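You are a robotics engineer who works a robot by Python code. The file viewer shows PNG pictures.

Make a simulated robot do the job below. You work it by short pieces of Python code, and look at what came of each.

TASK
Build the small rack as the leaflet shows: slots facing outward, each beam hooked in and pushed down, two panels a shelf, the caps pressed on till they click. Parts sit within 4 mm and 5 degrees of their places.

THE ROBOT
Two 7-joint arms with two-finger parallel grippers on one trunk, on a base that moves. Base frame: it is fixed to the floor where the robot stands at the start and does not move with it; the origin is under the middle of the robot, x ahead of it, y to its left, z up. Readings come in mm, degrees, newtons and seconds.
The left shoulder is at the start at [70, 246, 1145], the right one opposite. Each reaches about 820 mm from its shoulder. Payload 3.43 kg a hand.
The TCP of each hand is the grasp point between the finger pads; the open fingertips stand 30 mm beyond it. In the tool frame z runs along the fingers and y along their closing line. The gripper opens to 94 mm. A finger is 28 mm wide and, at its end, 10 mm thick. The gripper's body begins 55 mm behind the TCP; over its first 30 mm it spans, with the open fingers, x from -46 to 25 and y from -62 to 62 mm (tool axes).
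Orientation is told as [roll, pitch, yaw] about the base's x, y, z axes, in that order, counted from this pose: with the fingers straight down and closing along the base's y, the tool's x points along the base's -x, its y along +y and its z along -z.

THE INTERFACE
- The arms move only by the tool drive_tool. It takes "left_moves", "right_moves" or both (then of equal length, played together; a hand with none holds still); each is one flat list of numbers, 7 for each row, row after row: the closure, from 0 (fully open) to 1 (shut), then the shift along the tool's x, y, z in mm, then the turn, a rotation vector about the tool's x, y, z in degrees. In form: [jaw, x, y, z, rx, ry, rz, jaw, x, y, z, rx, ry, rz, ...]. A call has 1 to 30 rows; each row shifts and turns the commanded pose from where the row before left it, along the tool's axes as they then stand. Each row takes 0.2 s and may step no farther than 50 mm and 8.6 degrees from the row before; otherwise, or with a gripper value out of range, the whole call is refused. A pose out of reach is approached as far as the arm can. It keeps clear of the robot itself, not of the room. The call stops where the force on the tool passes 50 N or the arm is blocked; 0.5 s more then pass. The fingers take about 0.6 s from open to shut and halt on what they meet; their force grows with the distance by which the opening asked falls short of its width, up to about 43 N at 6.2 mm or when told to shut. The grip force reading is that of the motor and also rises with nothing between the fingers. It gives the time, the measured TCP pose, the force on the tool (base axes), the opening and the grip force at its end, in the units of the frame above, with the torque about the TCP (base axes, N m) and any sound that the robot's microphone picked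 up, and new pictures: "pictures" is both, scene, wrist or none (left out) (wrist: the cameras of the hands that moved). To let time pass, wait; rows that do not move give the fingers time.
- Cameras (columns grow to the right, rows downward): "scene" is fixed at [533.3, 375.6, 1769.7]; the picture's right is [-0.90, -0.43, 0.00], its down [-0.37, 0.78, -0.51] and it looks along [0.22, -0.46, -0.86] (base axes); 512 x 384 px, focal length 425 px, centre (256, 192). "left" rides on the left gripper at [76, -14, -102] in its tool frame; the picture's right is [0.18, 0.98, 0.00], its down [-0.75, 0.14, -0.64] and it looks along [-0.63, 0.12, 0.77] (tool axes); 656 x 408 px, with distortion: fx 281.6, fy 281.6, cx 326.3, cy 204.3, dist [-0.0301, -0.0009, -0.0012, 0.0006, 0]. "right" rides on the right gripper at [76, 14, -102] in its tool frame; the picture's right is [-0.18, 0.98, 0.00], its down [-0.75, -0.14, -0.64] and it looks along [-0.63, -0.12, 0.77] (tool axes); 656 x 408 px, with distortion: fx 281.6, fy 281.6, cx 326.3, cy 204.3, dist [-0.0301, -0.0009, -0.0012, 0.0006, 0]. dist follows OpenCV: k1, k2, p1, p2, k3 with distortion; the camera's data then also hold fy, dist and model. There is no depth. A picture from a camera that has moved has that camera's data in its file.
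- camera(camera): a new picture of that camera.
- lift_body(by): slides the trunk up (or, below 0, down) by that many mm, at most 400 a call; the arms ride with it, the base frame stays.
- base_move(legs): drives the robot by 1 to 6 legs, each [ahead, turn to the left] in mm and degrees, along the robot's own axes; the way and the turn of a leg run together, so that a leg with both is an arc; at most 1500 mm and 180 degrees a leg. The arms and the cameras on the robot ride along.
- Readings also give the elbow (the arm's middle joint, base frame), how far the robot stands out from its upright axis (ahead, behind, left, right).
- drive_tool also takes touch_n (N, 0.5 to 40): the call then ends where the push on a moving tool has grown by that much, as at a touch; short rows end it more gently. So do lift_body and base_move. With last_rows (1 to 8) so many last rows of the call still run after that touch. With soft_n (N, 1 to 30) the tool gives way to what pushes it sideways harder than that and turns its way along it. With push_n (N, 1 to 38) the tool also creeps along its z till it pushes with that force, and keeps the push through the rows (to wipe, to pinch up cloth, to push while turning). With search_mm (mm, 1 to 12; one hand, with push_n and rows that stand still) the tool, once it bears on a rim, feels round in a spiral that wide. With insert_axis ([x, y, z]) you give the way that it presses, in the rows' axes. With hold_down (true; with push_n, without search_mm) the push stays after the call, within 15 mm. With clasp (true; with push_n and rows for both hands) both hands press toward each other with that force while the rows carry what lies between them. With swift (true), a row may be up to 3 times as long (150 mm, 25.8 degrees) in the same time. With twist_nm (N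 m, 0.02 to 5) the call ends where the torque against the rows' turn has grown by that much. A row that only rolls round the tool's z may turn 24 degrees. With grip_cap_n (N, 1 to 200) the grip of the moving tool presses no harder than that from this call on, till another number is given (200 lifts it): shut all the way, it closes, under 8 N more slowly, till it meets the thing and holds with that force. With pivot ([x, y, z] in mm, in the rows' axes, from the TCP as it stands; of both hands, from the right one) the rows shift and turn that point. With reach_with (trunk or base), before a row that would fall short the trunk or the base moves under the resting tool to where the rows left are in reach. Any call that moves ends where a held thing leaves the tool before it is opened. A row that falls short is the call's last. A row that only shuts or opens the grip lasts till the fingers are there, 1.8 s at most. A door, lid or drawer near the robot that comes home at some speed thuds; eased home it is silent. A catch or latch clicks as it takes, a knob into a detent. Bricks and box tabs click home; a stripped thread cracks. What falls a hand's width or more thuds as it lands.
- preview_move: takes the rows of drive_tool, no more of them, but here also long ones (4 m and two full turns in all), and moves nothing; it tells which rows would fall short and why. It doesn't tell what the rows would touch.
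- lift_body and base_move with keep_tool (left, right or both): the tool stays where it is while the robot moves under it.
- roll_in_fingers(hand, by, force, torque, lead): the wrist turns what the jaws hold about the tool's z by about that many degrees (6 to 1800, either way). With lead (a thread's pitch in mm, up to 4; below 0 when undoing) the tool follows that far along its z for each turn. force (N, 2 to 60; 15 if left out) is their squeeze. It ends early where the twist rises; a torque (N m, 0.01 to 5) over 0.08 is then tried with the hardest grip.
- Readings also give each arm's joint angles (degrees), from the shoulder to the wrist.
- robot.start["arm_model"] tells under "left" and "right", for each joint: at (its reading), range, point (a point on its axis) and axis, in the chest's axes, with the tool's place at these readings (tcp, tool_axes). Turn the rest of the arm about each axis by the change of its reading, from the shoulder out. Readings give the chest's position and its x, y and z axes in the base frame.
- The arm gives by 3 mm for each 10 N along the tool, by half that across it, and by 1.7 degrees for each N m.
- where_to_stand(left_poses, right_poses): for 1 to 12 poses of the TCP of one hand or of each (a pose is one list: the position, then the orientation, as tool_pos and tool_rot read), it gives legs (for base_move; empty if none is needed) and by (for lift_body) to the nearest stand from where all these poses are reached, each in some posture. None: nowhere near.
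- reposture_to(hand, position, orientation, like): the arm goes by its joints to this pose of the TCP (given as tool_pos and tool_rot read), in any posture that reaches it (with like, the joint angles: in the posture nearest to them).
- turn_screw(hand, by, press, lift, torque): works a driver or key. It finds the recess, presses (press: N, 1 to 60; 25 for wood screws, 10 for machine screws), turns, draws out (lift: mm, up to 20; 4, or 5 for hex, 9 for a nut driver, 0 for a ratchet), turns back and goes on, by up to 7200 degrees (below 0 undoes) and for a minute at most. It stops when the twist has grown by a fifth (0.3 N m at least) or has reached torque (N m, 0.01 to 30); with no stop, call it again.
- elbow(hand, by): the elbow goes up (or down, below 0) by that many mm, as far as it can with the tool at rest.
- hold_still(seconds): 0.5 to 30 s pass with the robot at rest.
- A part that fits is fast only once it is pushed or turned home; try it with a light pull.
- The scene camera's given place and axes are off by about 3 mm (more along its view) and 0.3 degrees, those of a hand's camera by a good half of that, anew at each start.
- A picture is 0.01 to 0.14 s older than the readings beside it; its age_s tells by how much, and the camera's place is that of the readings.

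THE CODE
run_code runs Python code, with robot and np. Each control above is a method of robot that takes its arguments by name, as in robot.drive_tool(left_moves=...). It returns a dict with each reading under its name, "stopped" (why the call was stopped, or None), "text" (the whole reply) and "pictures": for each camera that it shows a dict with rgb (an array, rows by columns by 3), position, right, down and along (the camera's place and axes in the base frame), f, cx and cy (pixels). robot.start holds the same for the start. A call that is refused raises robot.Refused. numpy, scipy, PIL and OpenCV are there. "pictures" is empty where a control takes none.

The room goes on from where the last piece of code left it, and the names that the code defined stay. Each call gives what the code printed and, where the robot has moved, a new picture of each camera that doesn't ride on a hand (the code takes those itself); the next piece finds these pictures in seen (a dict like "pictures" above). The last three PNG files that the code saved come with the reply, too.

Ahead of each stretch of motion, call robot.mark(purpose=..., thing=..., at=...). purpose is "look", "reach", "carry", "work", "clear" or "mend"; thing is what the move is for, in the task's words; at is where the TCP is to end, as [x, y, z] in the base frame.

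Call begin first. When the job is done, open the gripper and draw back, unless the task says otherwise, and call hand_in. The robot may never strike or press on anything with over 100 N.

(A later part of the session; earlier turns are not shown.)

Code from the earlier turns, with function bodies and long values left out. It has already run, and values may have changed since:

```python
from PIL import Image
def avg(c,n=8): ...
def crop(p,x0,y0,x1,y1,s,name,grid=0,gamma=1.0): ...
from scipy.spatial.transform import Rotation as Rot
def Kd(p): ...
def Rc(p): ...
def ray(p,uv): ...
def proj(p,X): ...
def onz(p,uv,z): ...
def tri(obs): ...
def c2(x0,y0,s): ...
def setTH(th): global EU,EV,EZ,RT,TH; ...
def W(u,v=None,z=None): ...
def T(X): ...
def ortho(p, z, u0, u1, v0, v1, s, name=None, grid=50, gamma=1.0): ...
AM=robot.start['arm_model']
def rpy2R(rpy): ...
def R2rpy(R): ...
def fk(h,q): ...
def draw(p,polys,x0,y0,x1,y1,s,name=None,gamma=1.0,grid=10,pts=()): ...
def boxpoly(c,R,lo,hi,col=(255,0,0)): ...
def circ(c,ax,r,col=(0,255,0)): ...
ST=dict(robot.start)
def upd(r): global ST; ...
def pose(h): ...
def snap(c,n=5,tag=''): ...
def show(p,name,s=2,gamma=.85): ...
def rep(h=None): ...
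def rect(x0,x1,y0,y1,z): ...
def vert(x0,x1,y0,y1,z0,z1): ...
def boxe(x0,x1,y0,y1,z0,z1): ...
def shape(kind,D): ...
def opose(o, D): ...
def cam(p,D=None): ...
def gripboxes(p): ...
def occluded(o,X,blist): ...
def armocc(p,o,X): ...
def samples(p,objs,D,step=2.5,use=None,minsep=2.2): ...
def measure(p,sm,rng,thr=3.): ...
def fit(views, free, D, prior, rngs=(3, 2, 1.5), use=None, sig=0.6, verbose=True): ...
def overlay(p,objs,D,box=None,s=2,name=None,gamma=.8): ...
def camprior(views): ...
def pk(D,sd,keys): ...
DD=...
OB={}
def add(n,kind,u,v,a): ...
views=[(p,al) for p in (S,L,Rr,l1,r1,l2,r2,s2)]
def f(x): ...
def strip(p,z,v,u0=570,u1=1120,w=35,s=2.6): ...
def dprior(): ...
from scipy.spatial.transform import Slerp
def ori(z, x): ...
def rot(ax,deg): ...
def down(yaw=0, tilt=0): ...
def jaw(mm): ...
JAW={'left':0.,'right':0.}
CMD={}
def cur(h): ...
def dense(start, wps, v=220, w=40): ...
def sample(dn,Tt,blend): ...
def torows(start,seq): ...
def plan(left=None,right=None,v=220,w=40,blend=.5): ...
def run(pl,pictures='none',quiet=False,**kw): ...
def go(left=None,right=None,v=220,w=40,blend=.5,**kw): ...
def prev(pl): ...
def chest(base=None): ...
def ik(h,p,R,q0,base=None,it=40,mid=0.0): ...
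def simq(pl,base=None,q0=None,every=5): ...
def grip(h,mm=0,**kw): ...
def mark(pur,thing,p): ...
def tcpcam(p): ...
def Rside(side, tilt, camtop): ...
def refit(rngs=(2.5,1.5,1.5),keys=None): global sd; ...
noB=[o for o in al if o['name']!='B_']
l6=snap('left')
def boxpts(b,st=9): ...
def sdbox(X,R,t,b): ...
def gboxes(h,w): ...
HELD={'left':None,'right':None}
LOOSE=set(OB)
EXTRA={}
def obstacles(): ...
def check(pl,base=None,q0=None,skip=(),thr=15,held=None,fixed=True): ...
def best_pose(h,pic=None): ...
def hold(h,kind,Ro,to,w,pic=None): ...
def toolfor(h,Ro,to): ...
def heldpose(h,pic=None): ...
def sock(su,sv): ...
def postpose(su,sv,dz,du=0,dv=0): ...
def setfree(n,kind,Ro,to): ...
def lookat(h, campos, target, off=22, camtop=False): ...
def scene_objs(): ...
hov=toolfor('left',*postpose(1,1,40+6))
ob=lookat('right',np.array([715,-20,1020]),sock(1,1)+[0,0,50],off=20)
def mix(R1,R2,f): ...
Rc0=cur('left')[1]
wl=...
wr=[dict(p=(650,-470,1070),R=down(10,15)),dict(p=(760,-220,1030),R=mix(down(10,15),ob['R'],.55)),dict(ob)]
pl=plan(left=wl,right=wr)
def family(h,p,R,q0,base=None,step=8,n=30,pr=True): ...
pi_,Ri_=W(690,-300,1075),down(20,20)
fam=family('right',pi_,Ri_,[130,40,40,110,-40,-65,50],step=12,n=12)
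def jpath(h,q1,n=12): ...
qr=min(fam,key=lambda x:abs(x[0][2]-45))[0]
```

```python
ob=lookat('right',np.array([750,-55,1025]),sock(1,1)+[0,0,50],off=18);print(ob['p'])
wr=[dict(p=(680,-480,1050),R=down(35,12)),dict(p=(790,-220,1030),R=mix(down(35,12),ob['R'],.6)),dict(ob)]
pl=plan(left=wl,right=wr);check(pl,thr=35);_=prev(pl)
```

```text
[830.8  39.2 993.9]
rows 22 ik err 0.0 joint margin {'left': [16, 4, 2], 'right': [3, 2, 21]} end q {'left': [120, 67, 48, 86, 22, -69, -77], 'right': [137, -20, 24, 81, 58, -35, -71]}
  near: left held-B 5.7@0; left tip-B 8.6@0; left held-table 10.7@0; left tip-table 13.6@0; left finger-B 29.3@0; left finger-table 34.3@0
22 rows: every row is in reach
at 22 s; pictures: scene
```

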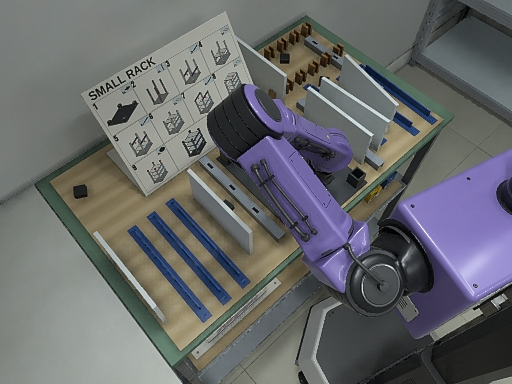

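```python
views.append((l6,noB))
mark('carry','post to the far left socket',hov['p'])
run(pl)
r7=snap('right');l7=snap('left');s7=snap('scene');print(tcpcam(l7))
setfree('PFL','post',*heldpose('left',l7));objs=scene_objs()+[OB['PFL']]
overlay(r7,objs,DD,name='a.png');overlay(s7,objs,DD,(150,40,350,220),6,name='b.png');show(l7,'c.png')
```

```text
>> ["left joints allow a turn about the tool's z of: [100.0, -270.0]", "right joints allow a turn about the tool's z of: [10.0, -180.0]"]
left err [0.7 0.6 0. ] [0.1, -0.13, -0.04]
left uvz [ 893.8  180.5 1082.7] z [0.002, -0.966, -0.259] x [0.0, 0.259, -0.966] F [-0.5 -0.1 -1.7] M [0.04, 0.01, 0.02] open 23.5 42.8 q [119.3, 66.1, 49.5, 85.1, 21.5, -69.5, -76.2]
t 26.9 base [266.4  65.5] -15.7 chest z 1145.4 stopped None
right err [-3.6  2.2 -3.2] [-0.34, 0.13, -0.13]
right uvz [827.2  41.4 990.7] z [0.354, 0.517, -0.779] x [-0.438, -0.645, -0.627] F [ 0.4 -0.  -0.4] M [-0.03, -0.04, 0.0] open 93.9 0.1 q [135.4, -16.2, 27.3, 81.9, 47.1, -31.7, -66.0]
t 26.9 base [266.4  65.5] -15.7 chest z 1145.4 stopped None
[ 893.7  180.2 1083.8]
at 27 s; pictures: scene, a.png, b.png, c.png
```

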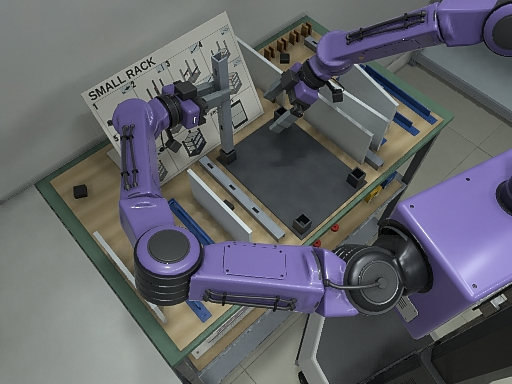

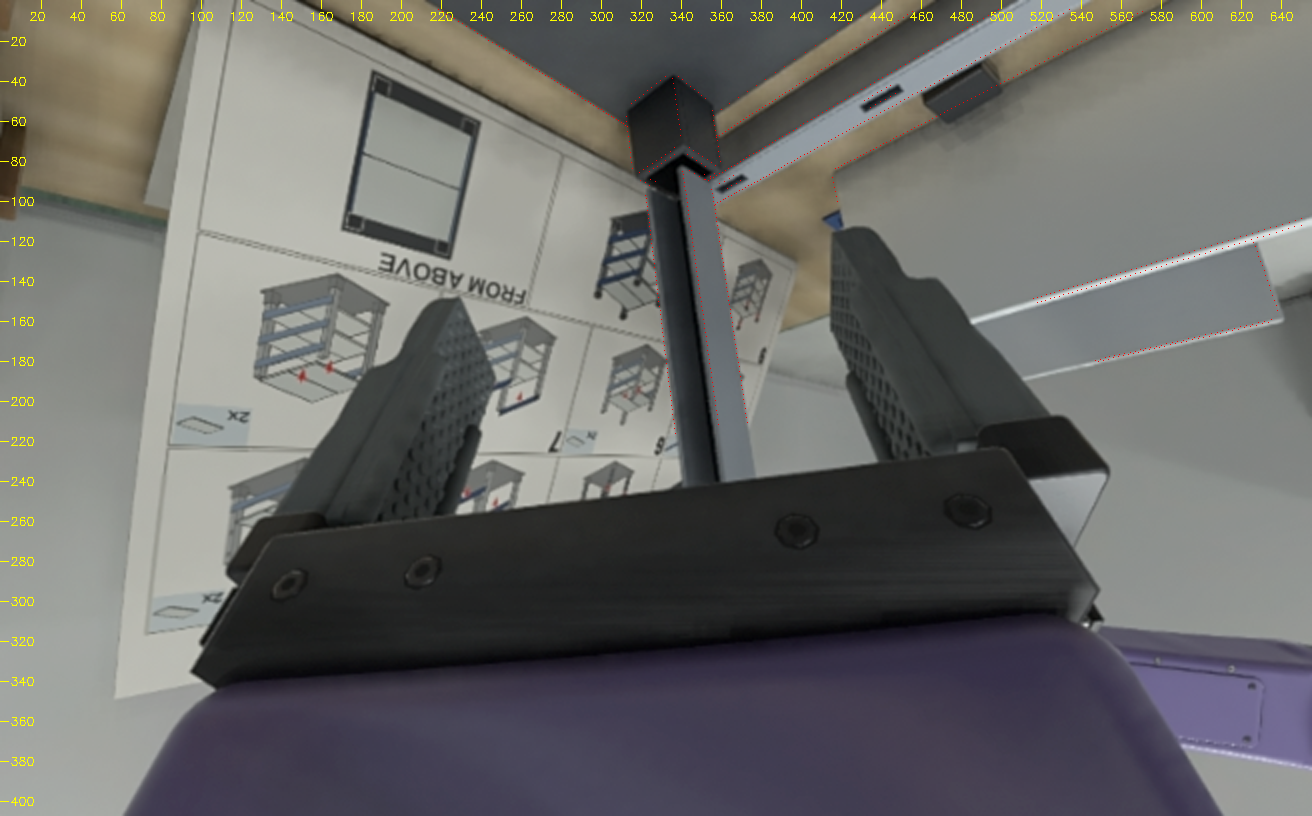

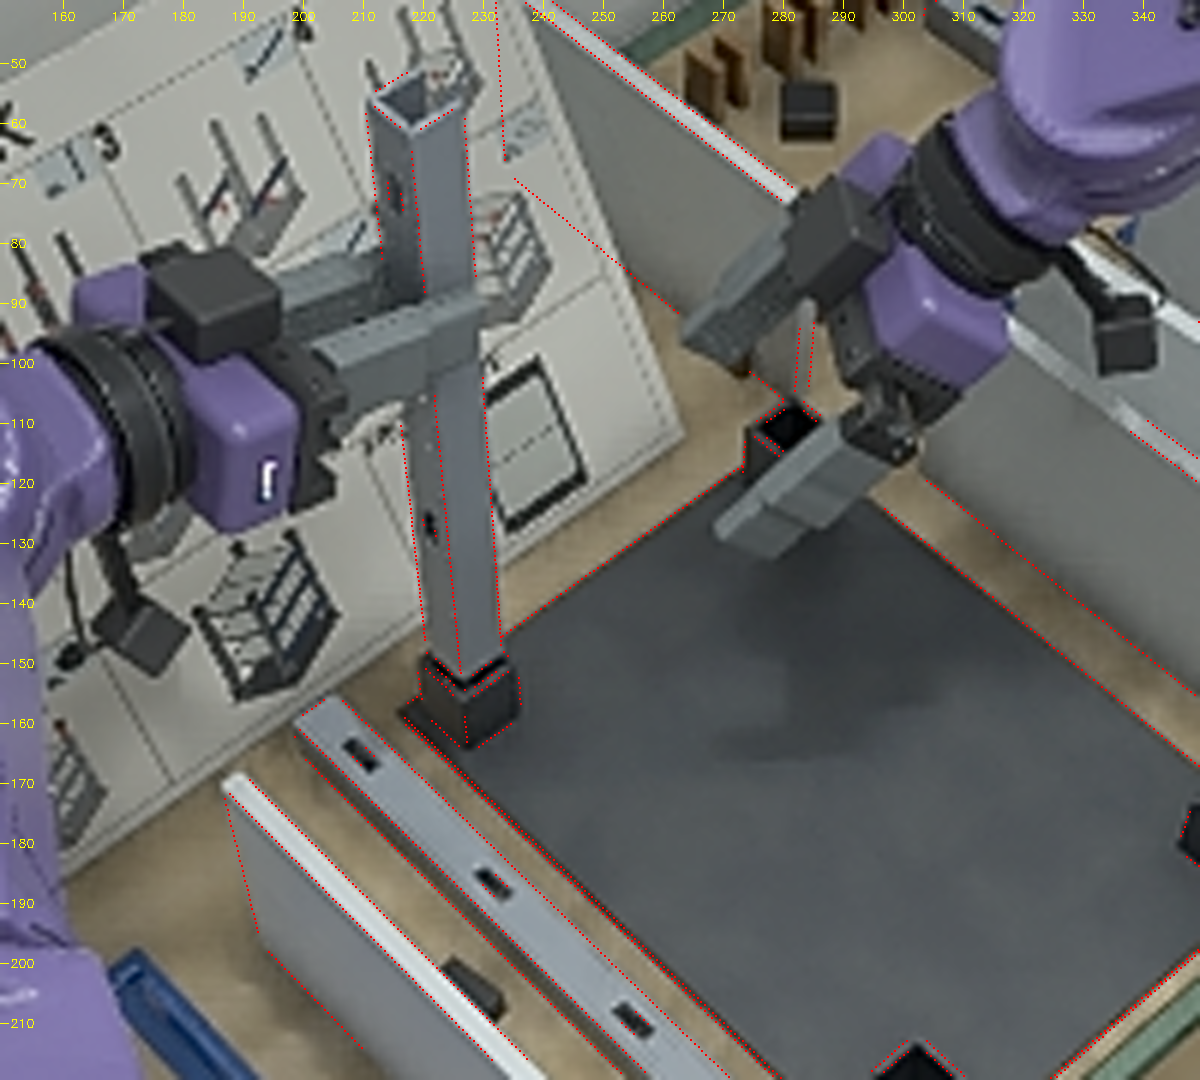

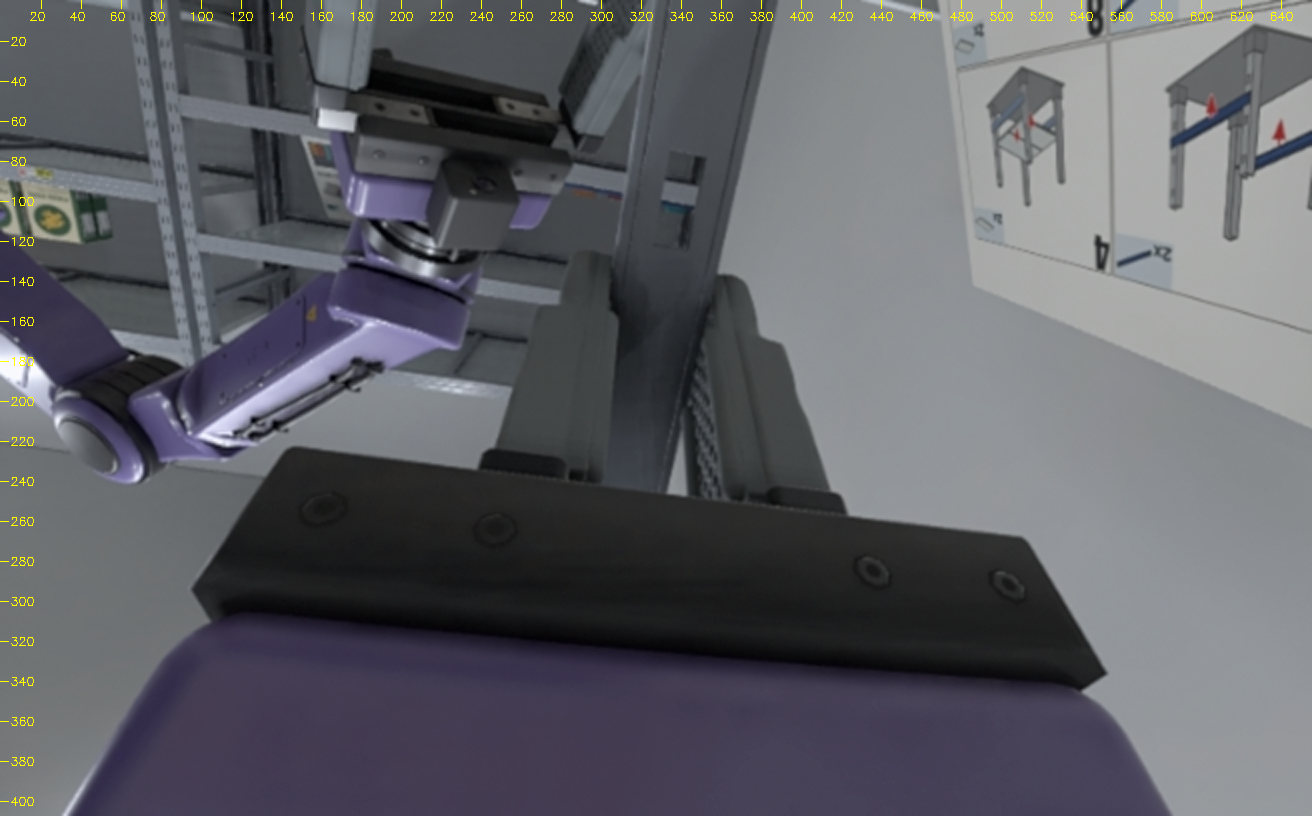

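```python
_shape0=shape
def shape(kind,D):
    if kind!='post': return _shape0(kind,D)
    Lp,w,d,t=D['pL'],D['pW']/2,D['pD'],2.
    E=rect(0,Lp,-w,w,d)+[((0,y,0),(Lp,y,0)) for y in(-w,w)]+vert(0,Lp,-w,w,0,d)
    for i in range(3):
        x=D['s0']+i*D['sP'];E+=rect(x-D['slL']/2,x+D['slL']/2,-D['slW']/2,D['slW']/2,d)
    E+=[((0,y,0),(Lp,y,0)) for y in(-w+t,w-t)]
    return np.array(E,float),np.array([(0,Lp,-w,w,d-t,d),(0,Lp,-w,-w+t,0,d),(0,Lp,w-t,w,0,d)],float)
def pkeys(p): return ['p%d.%s'%(p['id'],k) for k in('x','y','z','rx','ry','rz')] if p['cam']!='scene' else []
def fitobj(names,pics,objs,sp=(2,2,2,.7,.7,.7),rngs=(3,2,1.5),use=None,verbose=False,pp=(1.,.1)):
    free=[];pr={}
    for n in names:
        ks=('u','v','z','ru','rv','rz') if OB[n].get('free') else('u','v','a')
        ss=sp if OB[n].get('free') else(sp[0],sp[1],sp[5])
        for k,s in zip(ks,ss): free.append(n+'.'+k);pr[n+'.'+k]=(DD[n+'.'+k],s)
    for p in pics:
        for i,k in enumerate(pkeys(p)): free.append(k);pr[k]=(0,pp[0] if i<3 else pp[1])
    D1,sd=fit([(p,objs) for p in pics],free,DD,pr,rngs=rngs,use=use,verbose=verbose);DD.update(D1)
    for n in names: pk(D1,sd,[k for k in free if k.startswith(n+'.')])
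    for p in pics:
        if pkeys(p): print(p['id'],p['cam'],[round(float(DD[k]),2) for k in pkeys(p)])
def posterr(n,su,sv):
    R,t=opose(OB[n],DD);R1,t1=postpose(su,sv,0);c=np.array([0,0,DD['pD']/2])
    e=T(t+R@c-t1-R1@c);a=T(Rot.from_matrix(R@R1.T).as_rotvec(degrees=True));print(n,'foot offset',np.round(e,2).tolist(),'tilt',np.round(a,2).tolist());return e,a
posterr('PFL',1,1)
fitobj(['PFL'],[r7,s7],objs,use=['PFL','B','A_','n2'],verbose=True)
posterr('PFL',1,1)
im1=overlay(r7,objs,DD,(300,30,380,130),11,gamma=.55);im2=overlay(s7,objs,DD,(205,120,249,175),20,gamma=.55)
Image.fromarray(np.hstack([im1,im2])).save('a.png')
```

```text
PFL foot offset [1.16, 0.42, 46.47] tilt [0.1, -0.13, -0.04]
rng 3 n 1019 med [(16, 578, 0.17), (18, 441, 0.09)]
rng 2 n 1078 med [(16, 637, 0.2), (18, 441, 0.09)]
rng 1.5 n 1079 med [(16, 638, 0.19), (18, 441, 0.09)]
PFL.u 894.02(0.51), PFL.v 143.96(0.68), PFL.z 861.65(0.65), PFL.ru 0.06(0.25), PFL.rv 0.26(0.23), PFL.rz -0.07(0.66)
16 right [-0.07, -0.73, -0.52, -0.03, 0.03, -0.04]
PFL foot offset [0.86, -0.65, 46.37] tilt [0.16, 0.13, -0.11]
at 27 s; pictures: a.png
```

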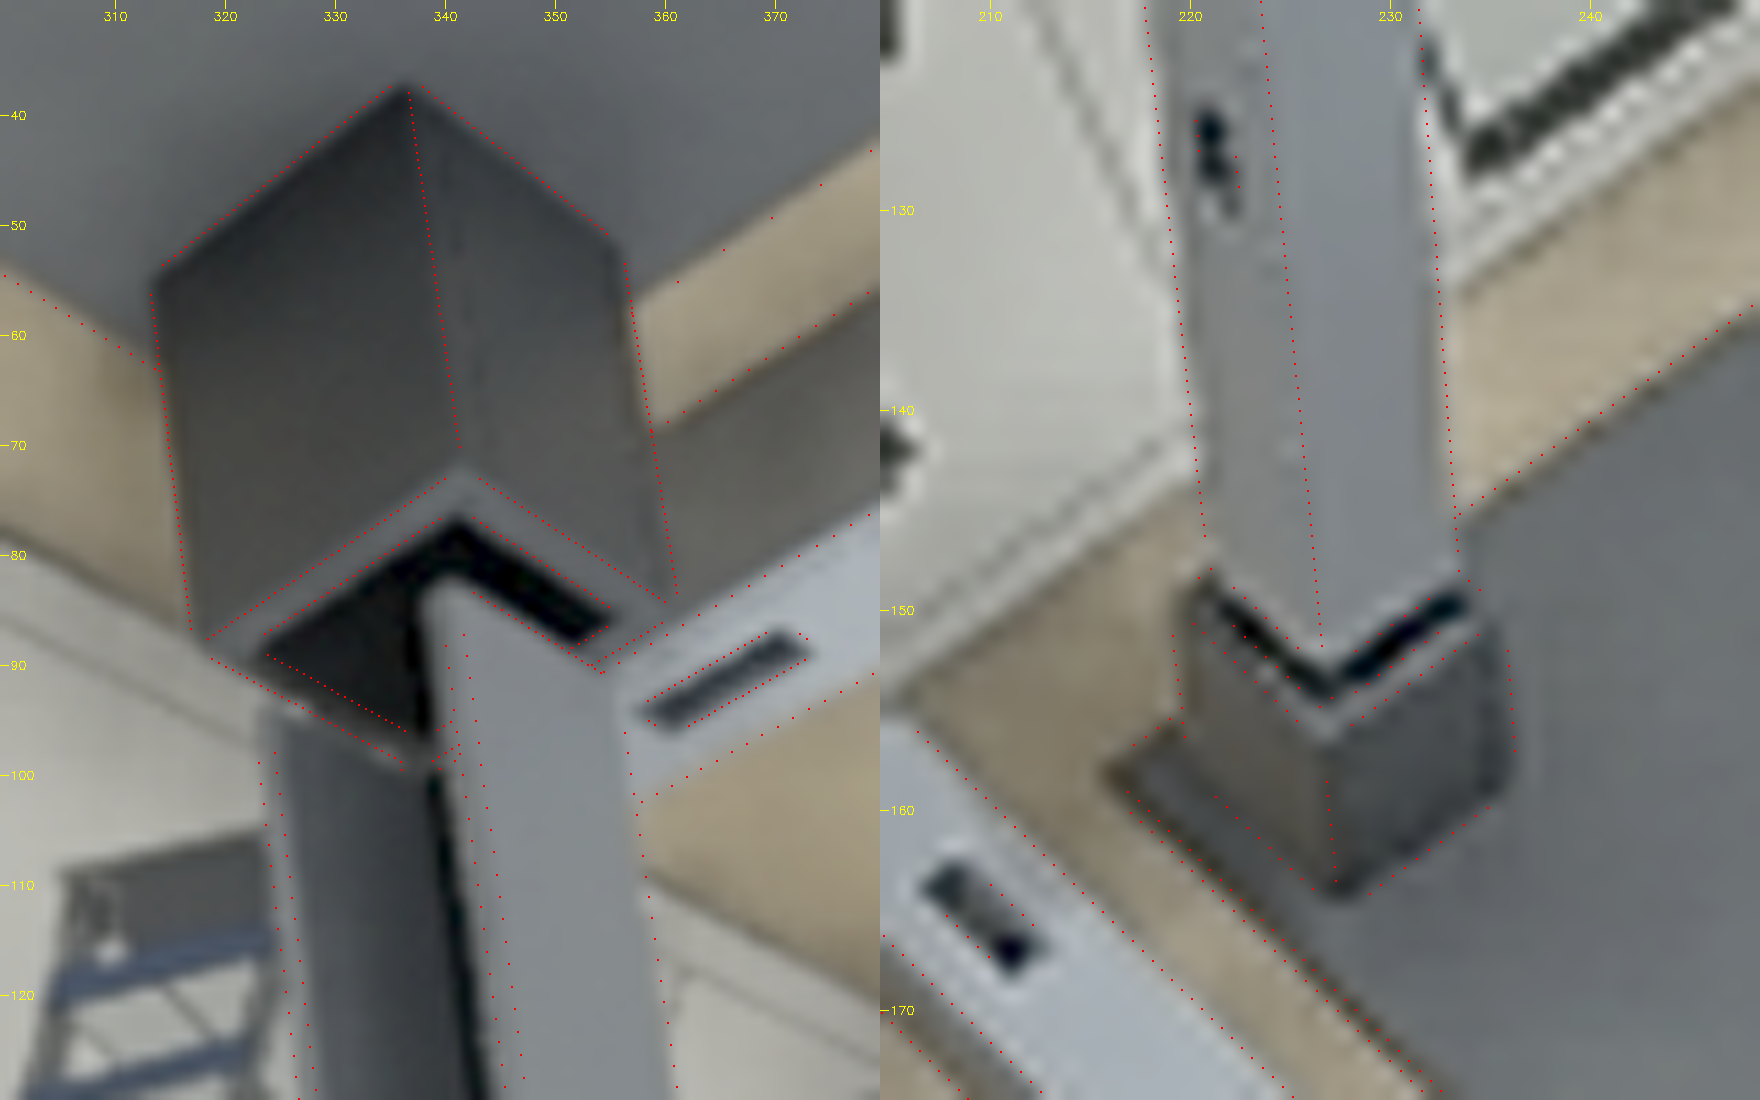

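```python
def shape(kind,D):
    if kind!='post': return _shape0(kind,D)
    Lp,w,d,t=D['pL'],D['pW']/2,D['pD'],D['pT']
    E=rect(0,Lp,-w,w,d)+[((0,y,0),(Lp,y,0)) for y in(-w,w)]+vert(0,Lp,-w,w,0,d)
    for i in range(3):
        x=D['s0']+i*D['sP'];E+=rect(x-D['slL']/2,x+D['slL']/2,-D['slW']/2,D['slW']/2,d)
    E+=[((0,y,0),(Lp,y,0)) for y in(-w+t,w-t)]
    return np.array(E,float),np.array([(0,Lp,-w,w,d-t,d),(0,Lp,-w,-w+t,0,d),(0,Lp,w-t,w,0,d)],float)
DD['pT']=2.6;DD['pD']=24.;DD['PFL.v']-=.6;DD['PFL.u']-=.3
fitobj(['PFL'],[r7,s7],objs,use=['PFL','B'],verbose=True,sp=(2,2,.8,.3,.4,.2),rngs=(2.5,2,1.5))
e,a=posterr('PFL',1,1)
im1=overlay(r7,objs,DD,(300,30,380,130),11,gamma=.9);im2=overlay(s7,objs,DD,(205,120,249,175),20,gamma=.9)
Image.fromarray(np.hstack([im1,im2])).save('a.png')
```

```text
rng 2.5 n 636 med [(16, 363, 0.25), (18, 273, 0.15)]
rng 2 n 628 med [(16, 354, 0.21), (18, 274, 0.16)]
rng 1.5 n 629 med [(16, 355, 0.19), (18, 274, 0.15)]
PFL.u 894.10(0.42), PFL.v 143.20(0.58), PFL.z 861.60(0.51), PFL.ru -0.13(0.18), PFL.rv 0.17(0.18), PFL.rz -0.06(0.20)
16 right [-0.41, -1.02, -0.14, -0.03, 0.03, -0.02]
PFL foot offset [0.94, -1.01, 46.28] tilt [-0.03, 0.05, -0.1]
at 27 s; pictures: a.png
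```

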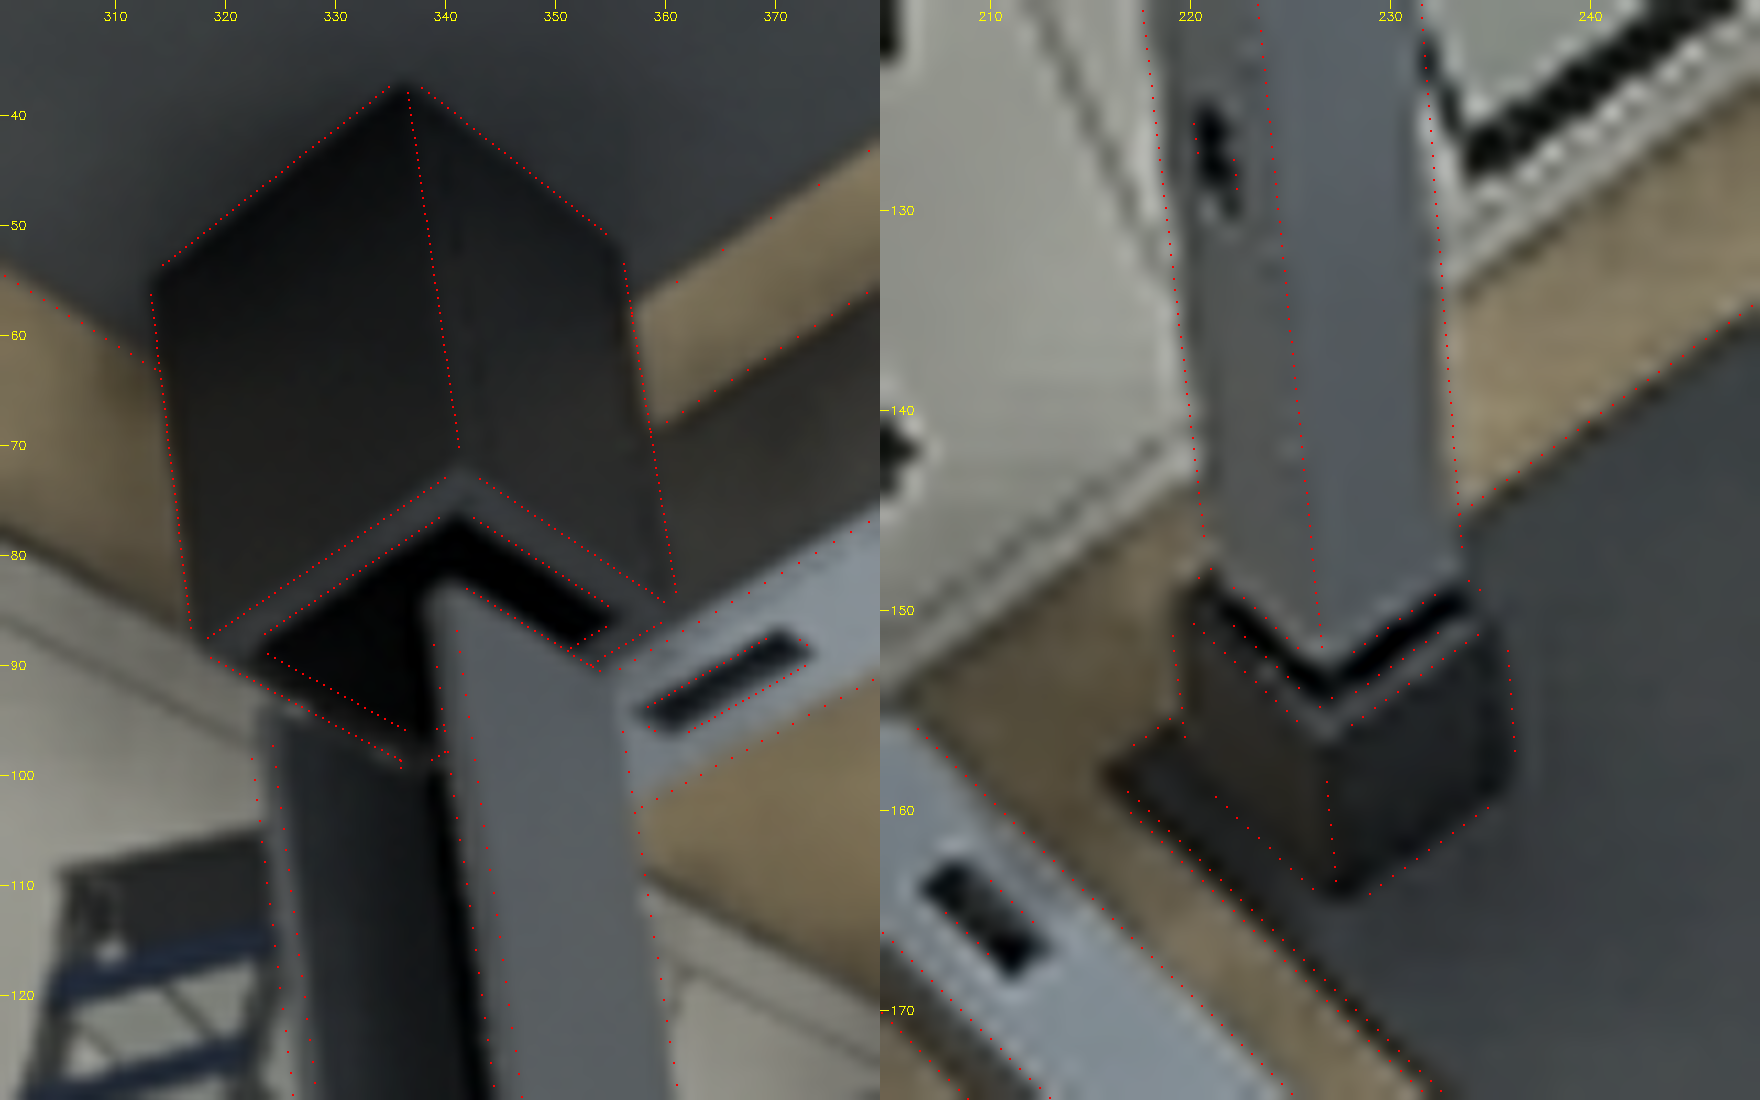

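```python
def cp(h): return T(cur(h)[0])
p0=cp('left')+[-1.0,.9,0]
mark('carry','post into the far left socket',p0+[0,0,-46])
go(left=[dict(p=p0+[0,0,-2],t=.3),dict(p=p0+[0,0,-9],v=12),dict(p=p0+[0,0,-24],v=25)],blend=.01,touch_n=3)
r8=snap('right');crop(r8,300,30,380,130,9,'a.png',10,.6)
```

```text
>> ["left joints allow a turn about the tool's z of: [100.0, -270.0]"]
left err [-0.1 -0.1 -0.1] [0.1, -0.13, -0.04]
left uvz [ 892.   180.7 1058.6] z [0.002, -0.966, -0.259] x [0.0, 0.259, -0.966] F [-0.5  1.1 -1.5] M [-0.0, 0.05, -0.01] open 23.5 43.4 q [116.3, 65.9, 49.4, 84.8, 22.6, -69.0, -79.8]
t 29.0 base [266.4  65.5] -15.7 chest z 1145.4 stopped None
at 29 s; pictures: scene, a.png
```

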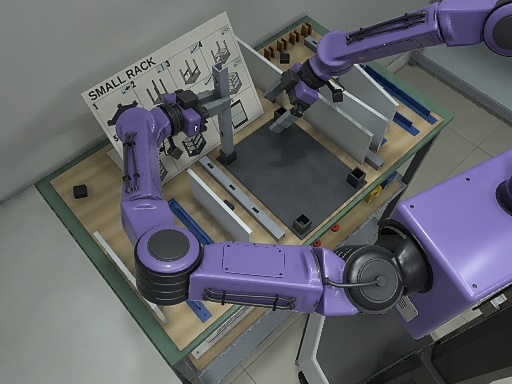

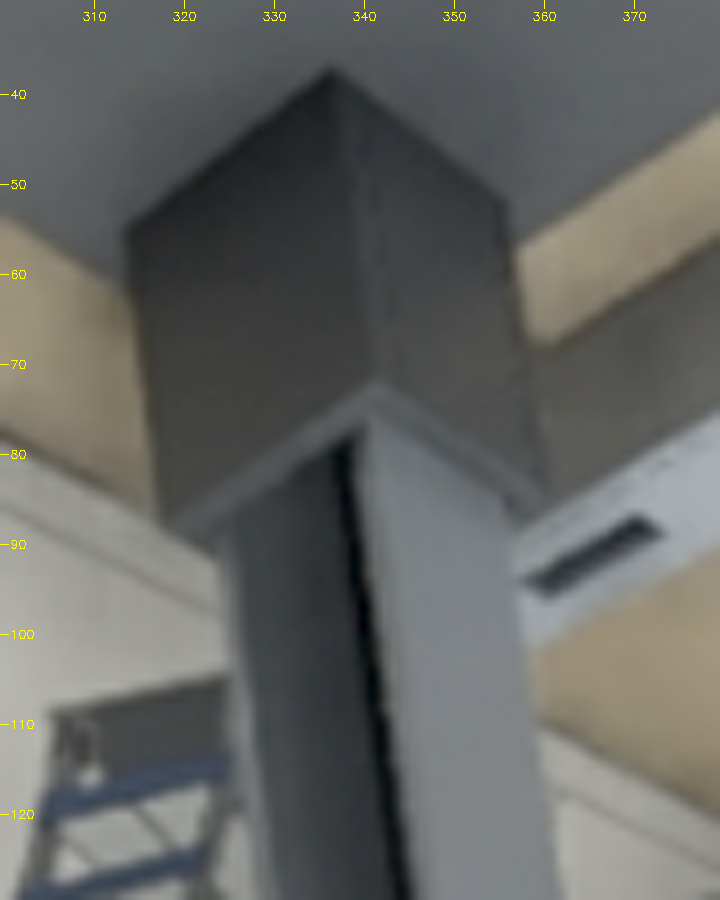

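```python
p0=cp('left')
mark('work','post: push home',p0+[0,0,-22.5])
go(left=[dict(p=p0+[0,0,-18],v=25),dict(p=p0+[0,0,-29],v=12)],blend=.01,touch_n=22)
```

```text
>> ["left joints allow a turn about the tool's z of: [100.0, -270.0]"]
left err [0.1 0.7 7. ] [-0.0, -0.41, 0.12]
left uvz [ 892.1  181.5 1036.7] z [0.006, -0.966, -0.257] x [0.004, 0.257, -0.966] F [ 0.8  2.6 12.2] M [0.15, 0.02, -0.02] open 23.5 43.1 q [113.0, 65.4, 49.5, 84.0, 24.0, -68.5, -83.7]
t 31.0 base [266.4  65.5] -15.7 chest z 1144.5 stopped None
at 31 s; pictures: scene
```

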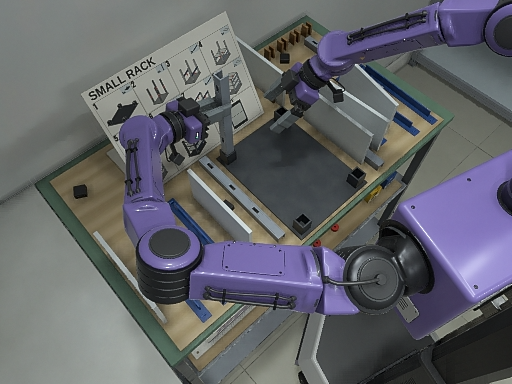

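```python
p0=cp('left')
mark('work','post: light pull',p0+[0,0,10])
go(left=[dict(p=p0+[0,0,7],v=25),dict(p=p0+[0,0,10],v=10),dict(t=.4)],blend=.01)
```

```text
>> ["left joints allow a turn about the tool's z of: [100.0, -270.0]"]
left err [0.7 0.7 1.5] [0.2, -0.13, -0.04]
left uvz [ 892.8  181.5 1041.2] z [0.002, -0.965, -0.261] x [0.0, 0.261, -0.965] F [-0.2 -0.6 -1.5] M [-0.0, 0.01, 0.03] open 23.5 42.9 q [113.8, 65.5, 49.3, 84.3, 23.6, -68.5, -82.7]
t 32.1 base [266.4  65.5] -15.7 chest z 1144.7 stopped None
at 32 s; pictures: scene
```

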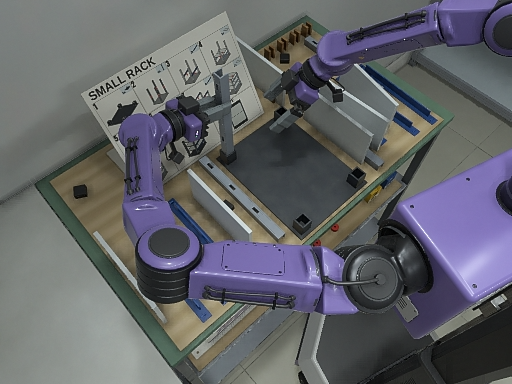

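```python
p0=cp('left')
mark('work','post: push home',p0+[0,0,-4])
go(left=[dict(p=p0+[0,0,-3],v=25),dict(p=p0+[0,0,-20],v=20),dict(t=.4)],blend=.01)
r9=snap('right');s9=snap('scene');l9=snap('left')
DD['PFL.z']=815.3;DD['PFL.u']-=1;DD['PFL.v']+=1
fitobj(['PFL'],[r9,s9],objs,use=['PFL','B'],sp=(2,2,3,.5,.5,.5),rngs=(2.5,2,1.5));posterr('PFL',1,1)
overlay(s9,objs,DD,(190,50,260,175),10,name='a.png');print(np.abs(l9['rgb'][60:140,320:360].astype(int)-l7['rgb'][60:140,320:360]).mean())
Image.fromarray(np.hstack([draw(p,[],300,50,380,150,8) for p in(l7,l9)])).save('b.png')
```

```text
>> ["left joints allow a turn about the tool's z of: [90.0, -270.0]"]
left err [-1.2 -0.2 16.3] [-1.4, -0.52, 0.31]
left uvz [ 890.9  180.6 1036. ] z [0.009, -0.972, -0.233] x [0.006, 0.233, -0.972] F [ 1.3  2.3 30.5] M [-0.3, 0.15, -0.07] open 23.5 42.2 q [111.5, 65.2, 50.2, 83.4, 25.9, -68.9, -85.2]
t 33.6 base [266.4  65.5] -15.7 chest z 1145.4 stopped None
PFL.u 893.15(0.65), PFL.v 143.69(0.76), PFL.z 813.93(1.34), PFL.ru -0.10(0.22), PFL.rv -0.02(0.22), PFL.rz -0.06(0.45)
20 right [-0.03, -0.72, 0.3, -0.02, 0.0, -0.02]
PFL foot offset [-0.01, -0.52, -1.38] tilt [-0.0, -0.15, -0.1]
2.9358333333333335
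at 34 s; pictures: scene, a.png, b.png
```

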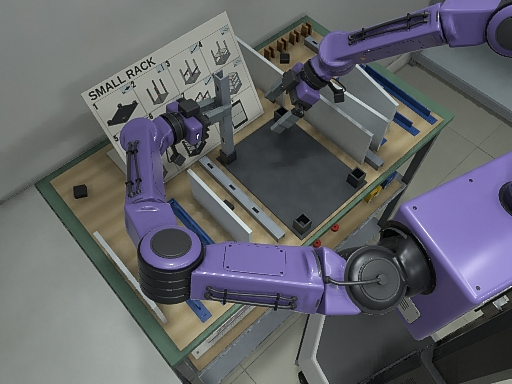

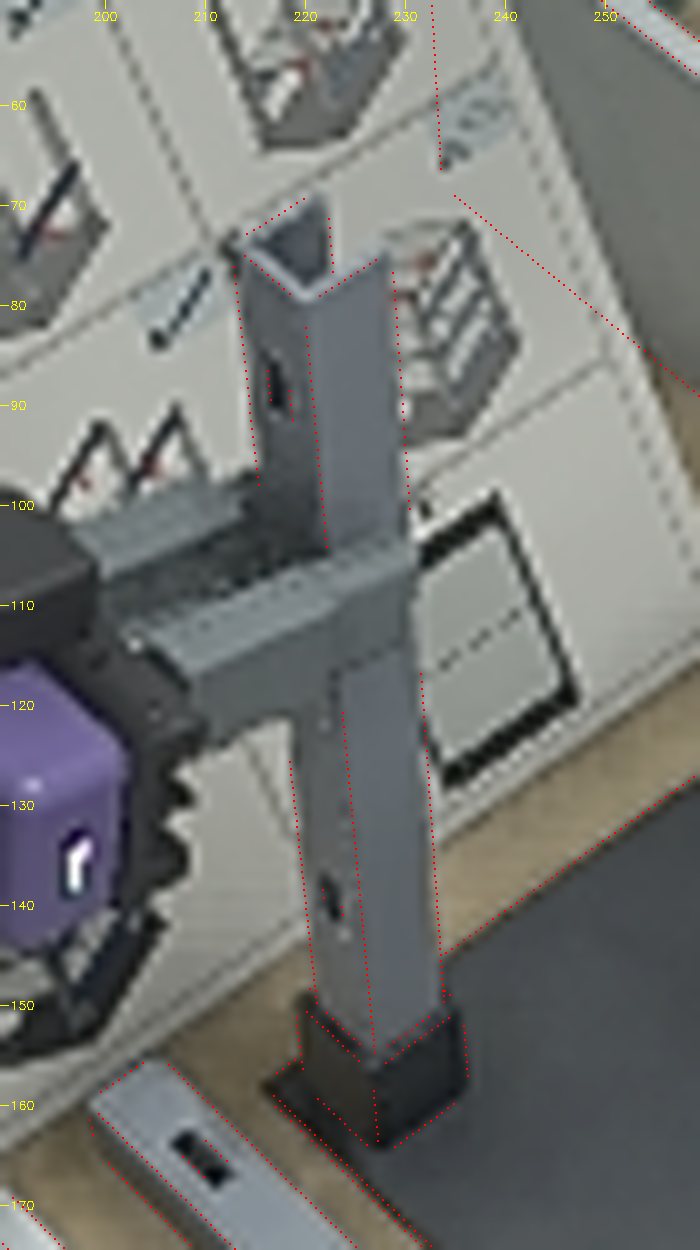

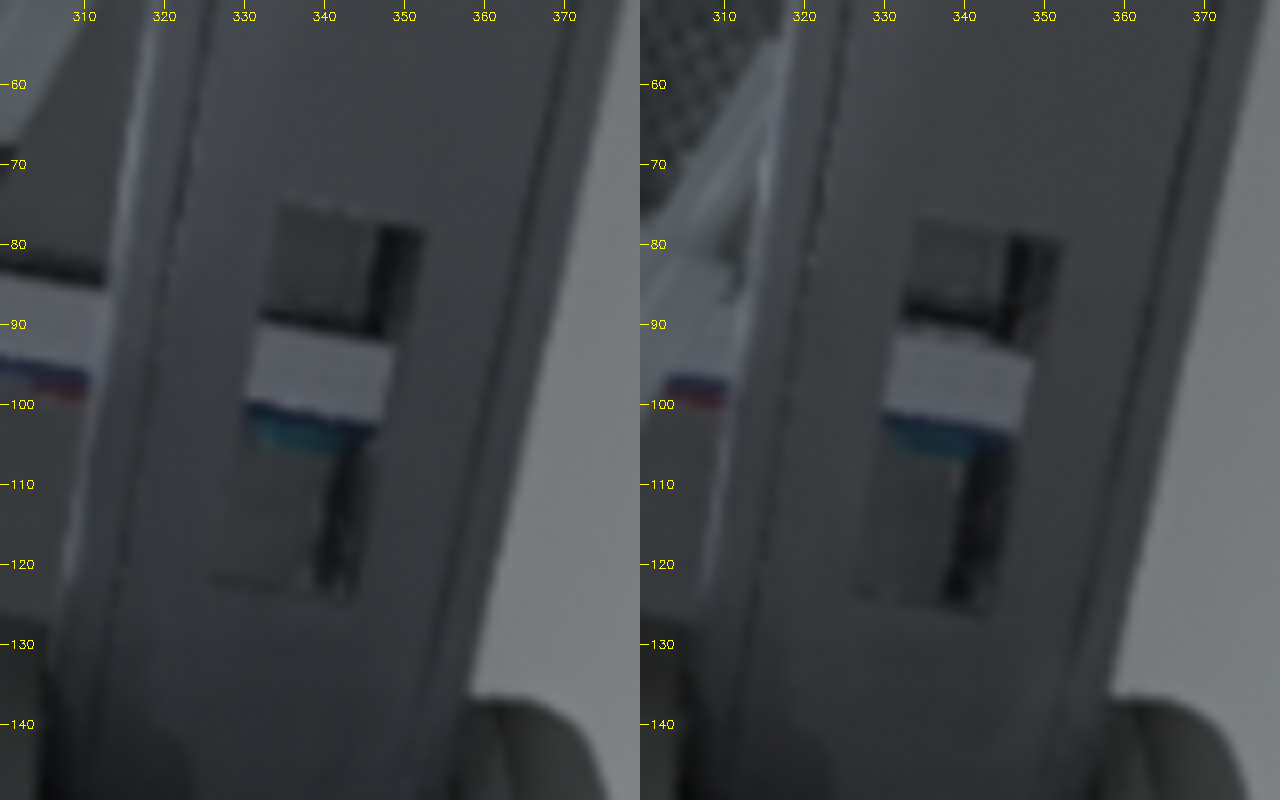

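```python
def gboxes(h,w):
    cy=-14 if h=='left' else 14
    return {'tip':[(-14,14,w,w+10,8,30),(-14,14,-w-10,-w,8,30)],'finger':[(-16,16,w,w+17,-72,8),(-16,16,-w-17,-w,-72,8)],
      'body':[(-25,25,-46,46,-112,-55),(-48,-25,-20,20,-108,-65)],'cam':[(60,106,cy-20,cy+22,-135,-90),(25,70,cy-12,cy+14,-135,-112)],'flange':[(-33,33,-33,33,-165,-112)]}
DD.update({'cA':32,'cB':32,'cH':20})
for n,(u,v,a) in dict(c1=(1062,512,30),c2=(785,265,0),c3=(1045,-240,45),c4=(915,-243,35)).items(): add(n,'cap',u,v,a)
CAPS={n:OB.pop(n) for n in('c1','c2','c3','c4')}
for n in CAPS:
    R,t=opose(CAPS[n],DD);EXTRA[n]=[(R,t,(-17,17,-17,17,0,22))]
p0=cp('left');Rl=cur('left')[1]
mark('clear','post (far left)',p0+[0,50,30])
go(left=[dict(p=p0+[.5,0,14],v=50),dict(j=jaw(46),t=.5)],blend=.1)
HELD['left']=None;setfree('PFL','post',*postpose(1,1,0));LOOSE.add('PFL')
p0=cp('left');zt_=T(Rl[:,2])
wl=[dict(p=p0-zt_*45,v=150),dict(p=(835,225,1010),R=mix(Rl,down(0),.5)),dict(p=(818,217,960),R=down(0)),dict(p=(818,215,900),v=150)]
pl=plan(left=wl);check(pl,thr=25);_=prev(pl)
```

```text
>> ["left joints allow a turn about the tool's z of: [100.0, -270.0]"]
left err [ 0.  -0.4  1.1] [0.1, -0.15, 0.26]
left uvz [ 892.6  180.4 1034.8] z [0.007, -0.966, -0.259] x [-0.0, 0.259, -0.966] F [ 0.5 -0.3 -0.3] M [-0.01, -0.03, 0.03] open 46.3 0.0 q [113.1, 65.4, 49.3, 84.2, 23.9, -68.3, -83.6]
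t 35.1 base [266.4  65.5] -15.7 chest z 1145.4 stopped None
rows 20 ik err 0.0 joint margin {'left': [17, 1, 10]} end q {'left': [134, 40, 22, 105, -44, -61, 66]}
  near: left tip-PFL 10.3@1; left finger-PFL 12.6@0; left cam-n2 22.0@0; left wrist-PFL 24.7@19
20 rows: every row is in reach
at 35 s; pictures: scene
```

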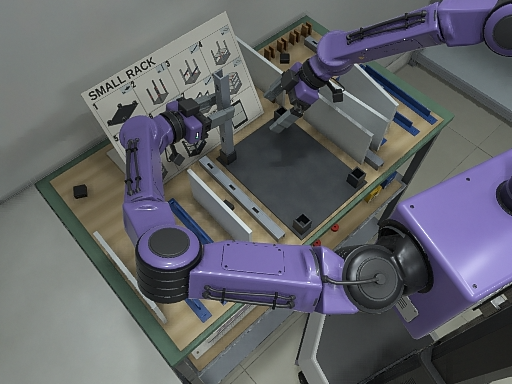

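```python
mark('reach','post beside the base plate',(818,214.6,845))
wl[-1]=dict(p=(818,214.6,900),v=180);wl.append(dict(p=(818,214.6,844),v=110))
go(left=wl)
l10=snap('left');overlay(l10,scene_objs(),DD,name='a.png');print(tcpcam(l10))
r10=snap('right');overlay(r10,scene_objs(),DD,name='b.png');
```

```text
>> ["left joints allow a turn about the tool's z of: [250.0, -180.0]"]
left err [-0.4 -0.6  1.5] [0.2, -0.1, 0.3]
left uvz [817.6 214.  845.5] z [0.002, 0.003, -1.0] x [-1.0, -0.005, -0.002] F [-0.3 -0.1  0.6] M [-0.01, -0.02, -0.01] open 46.3 0.0 q [126.4, 36.0, 20.6, 102.1, -47.6, -51.5, 64.3]
t 40.1 base [266.4  65.5] -15.7 chest z 1145.4 stopped None
[817.2 213.7 847.3]
at 40 s; pictures: scene, a.png, b.png
```

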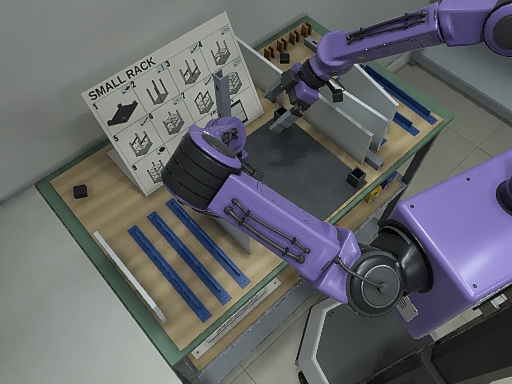

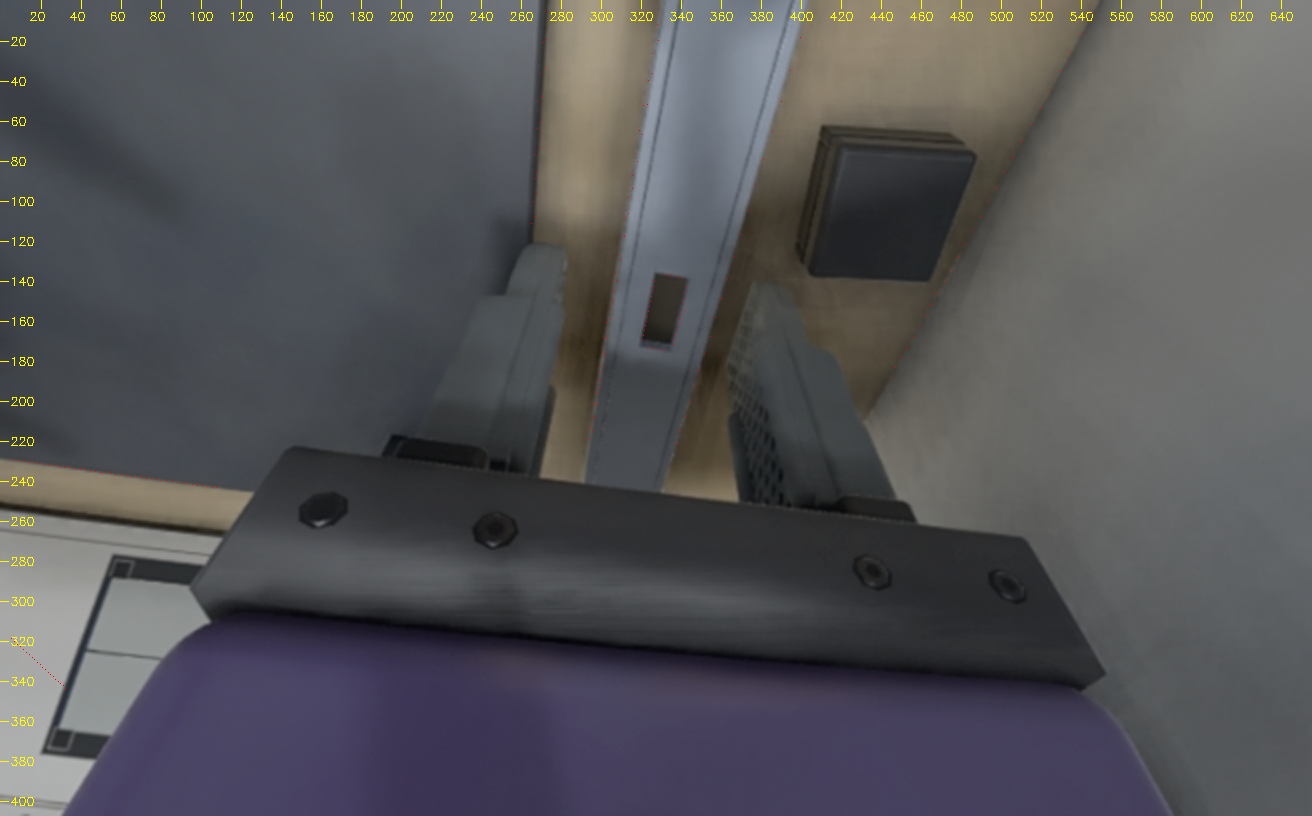

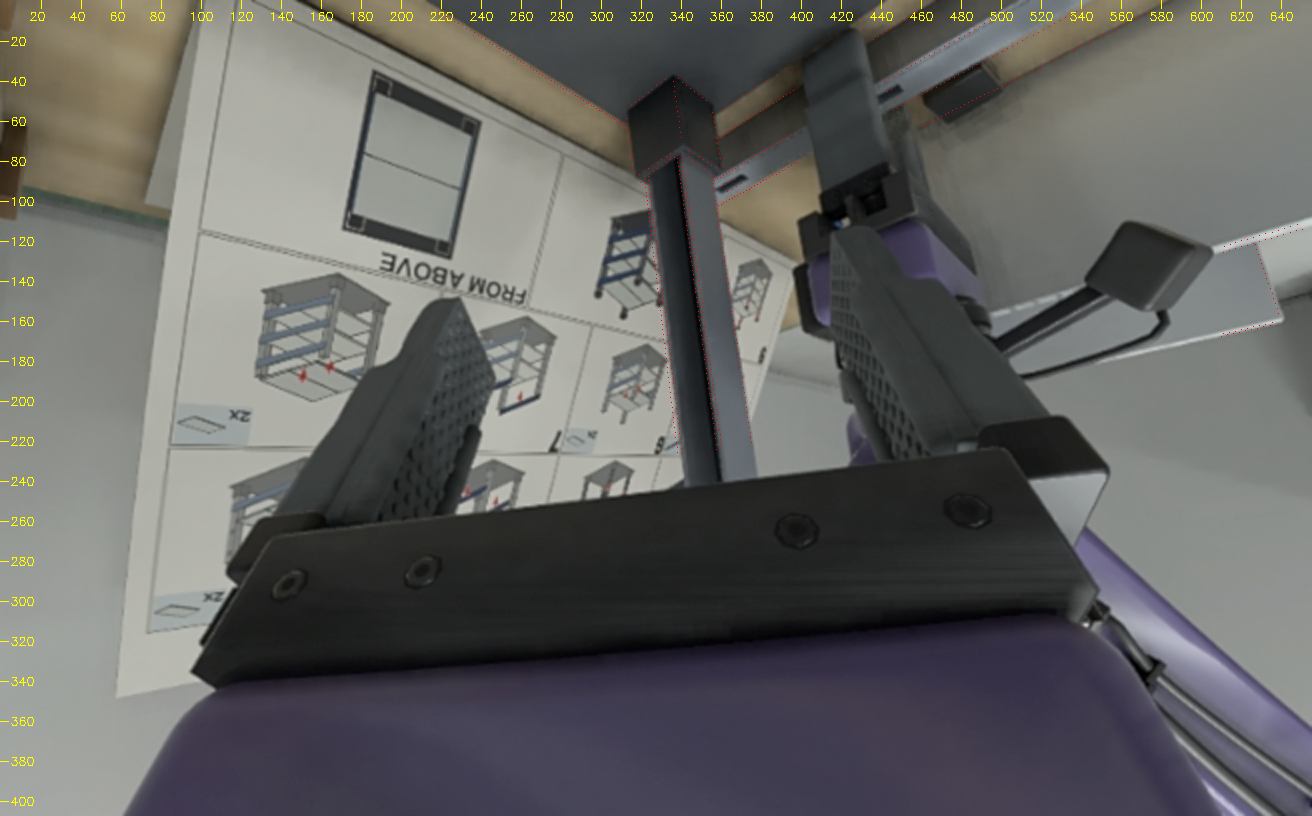

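```python
views.append((l10,scene_objs()));views.append((r10,scene_objs()))
grip('left',0);rep('left')
l11=snap('left');CMD.pop('left',None);CMD.pop('right',None)
Ro,to=opose(OB['A_'],DD);pt,Rt_=best_pose('left',l11)
# the grip centres the post between the pads
to=to+Rt_[:,1]*((pt-(to+Ro@np.array([195,0,12])))@Rt_[:,1])
hold('left','post',Ro,to,23.4,l11);LOOSE.discard('A_')
hov=toolfor('left',*postpose(-1,1,46));print(hov['p'])
Rc0=cur('left')[1]
wl=[dict(p=(815,216,900),v=150),dict(p=(740,205,1010),R=mix(Rc0,hov['R'],.25)),dict(p=(650,190,1085),R=mix(Rc0,hov['R'],.7)),dict(hov,p=hov['p']+[4,0,30]),dict(hov,v=100)]
ob=lookat('right',np.array([640,-95,1035]),sock(-1,1)+[0,0,50],off=18);print(ob['p'])
wr=[dict(p=(740,0,1020),R=mix(cur('right')[1],ob['R'],.5)),dict(ob)]
pl=plan(left=wl,right=wr);check(pl,thr=35);_=prev(pl)
```

```text
left grip 23.4 43.0 F [0.3 0.6 0.4] stopped None
left uvz [817.9 214.2 845.4] z [0.002, 0.002, -1.0] x [-1.0, -0.005, -0.002] F [0.3 0.6 0.4] M [0.05, 0.0, 0.0] open 23.4 43.0 q [126.4, 36.1, 20.6, 102.1, -47.6, -51.5, 64.3]
t 40.6 base [266.4  65.5] -15.7 chest z 1145.3 stopped None
[ 613.4  179.6 1056.1]
[641.1  28.1 999.9]
rows 21 ik err 73.0 joint margin {'left': [0, 1, 6], 'right': [7, 2, 0]} end q {'left': [138, 147, 37, 144, -27, -78, -45], 'right': [147, 0, 36, 112, 42, -44, -94]}
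  near: left held-table 5.9@0; left held-B 6.4@20; left held-PFL 8.5@4; left tip-table 11.4@0; left tip-c2 12.0@0; left finger-c2 12.5@0; left tip-B 14.0@0; left held-leaflet 18.2@0; left held-c2 20.9@1; left wrist-PFL 24.8@0; left fore-PFL 28.8@0; left finger-B 28.9@0; left cam-n2 28.9@20; left body-n2 29.6@1; left body-PFL 30.6@0; left flange-PFL 33.3@0; left finger-table 33.4@0
21 rows: left hand would fall short: row 10, 11, 12, 13, 14, 15, 16, 17, 18, 19, 20 (row 10: joint 4 at its end (1 is at the shoulder); short by 12.0 mm and 5.0 degrees; the last pose is in reach with the trunk moved by 50.0 mm; with reach_with the robot looks for a place from which the rows are in reach)
at 41 s; pictures: scene
```

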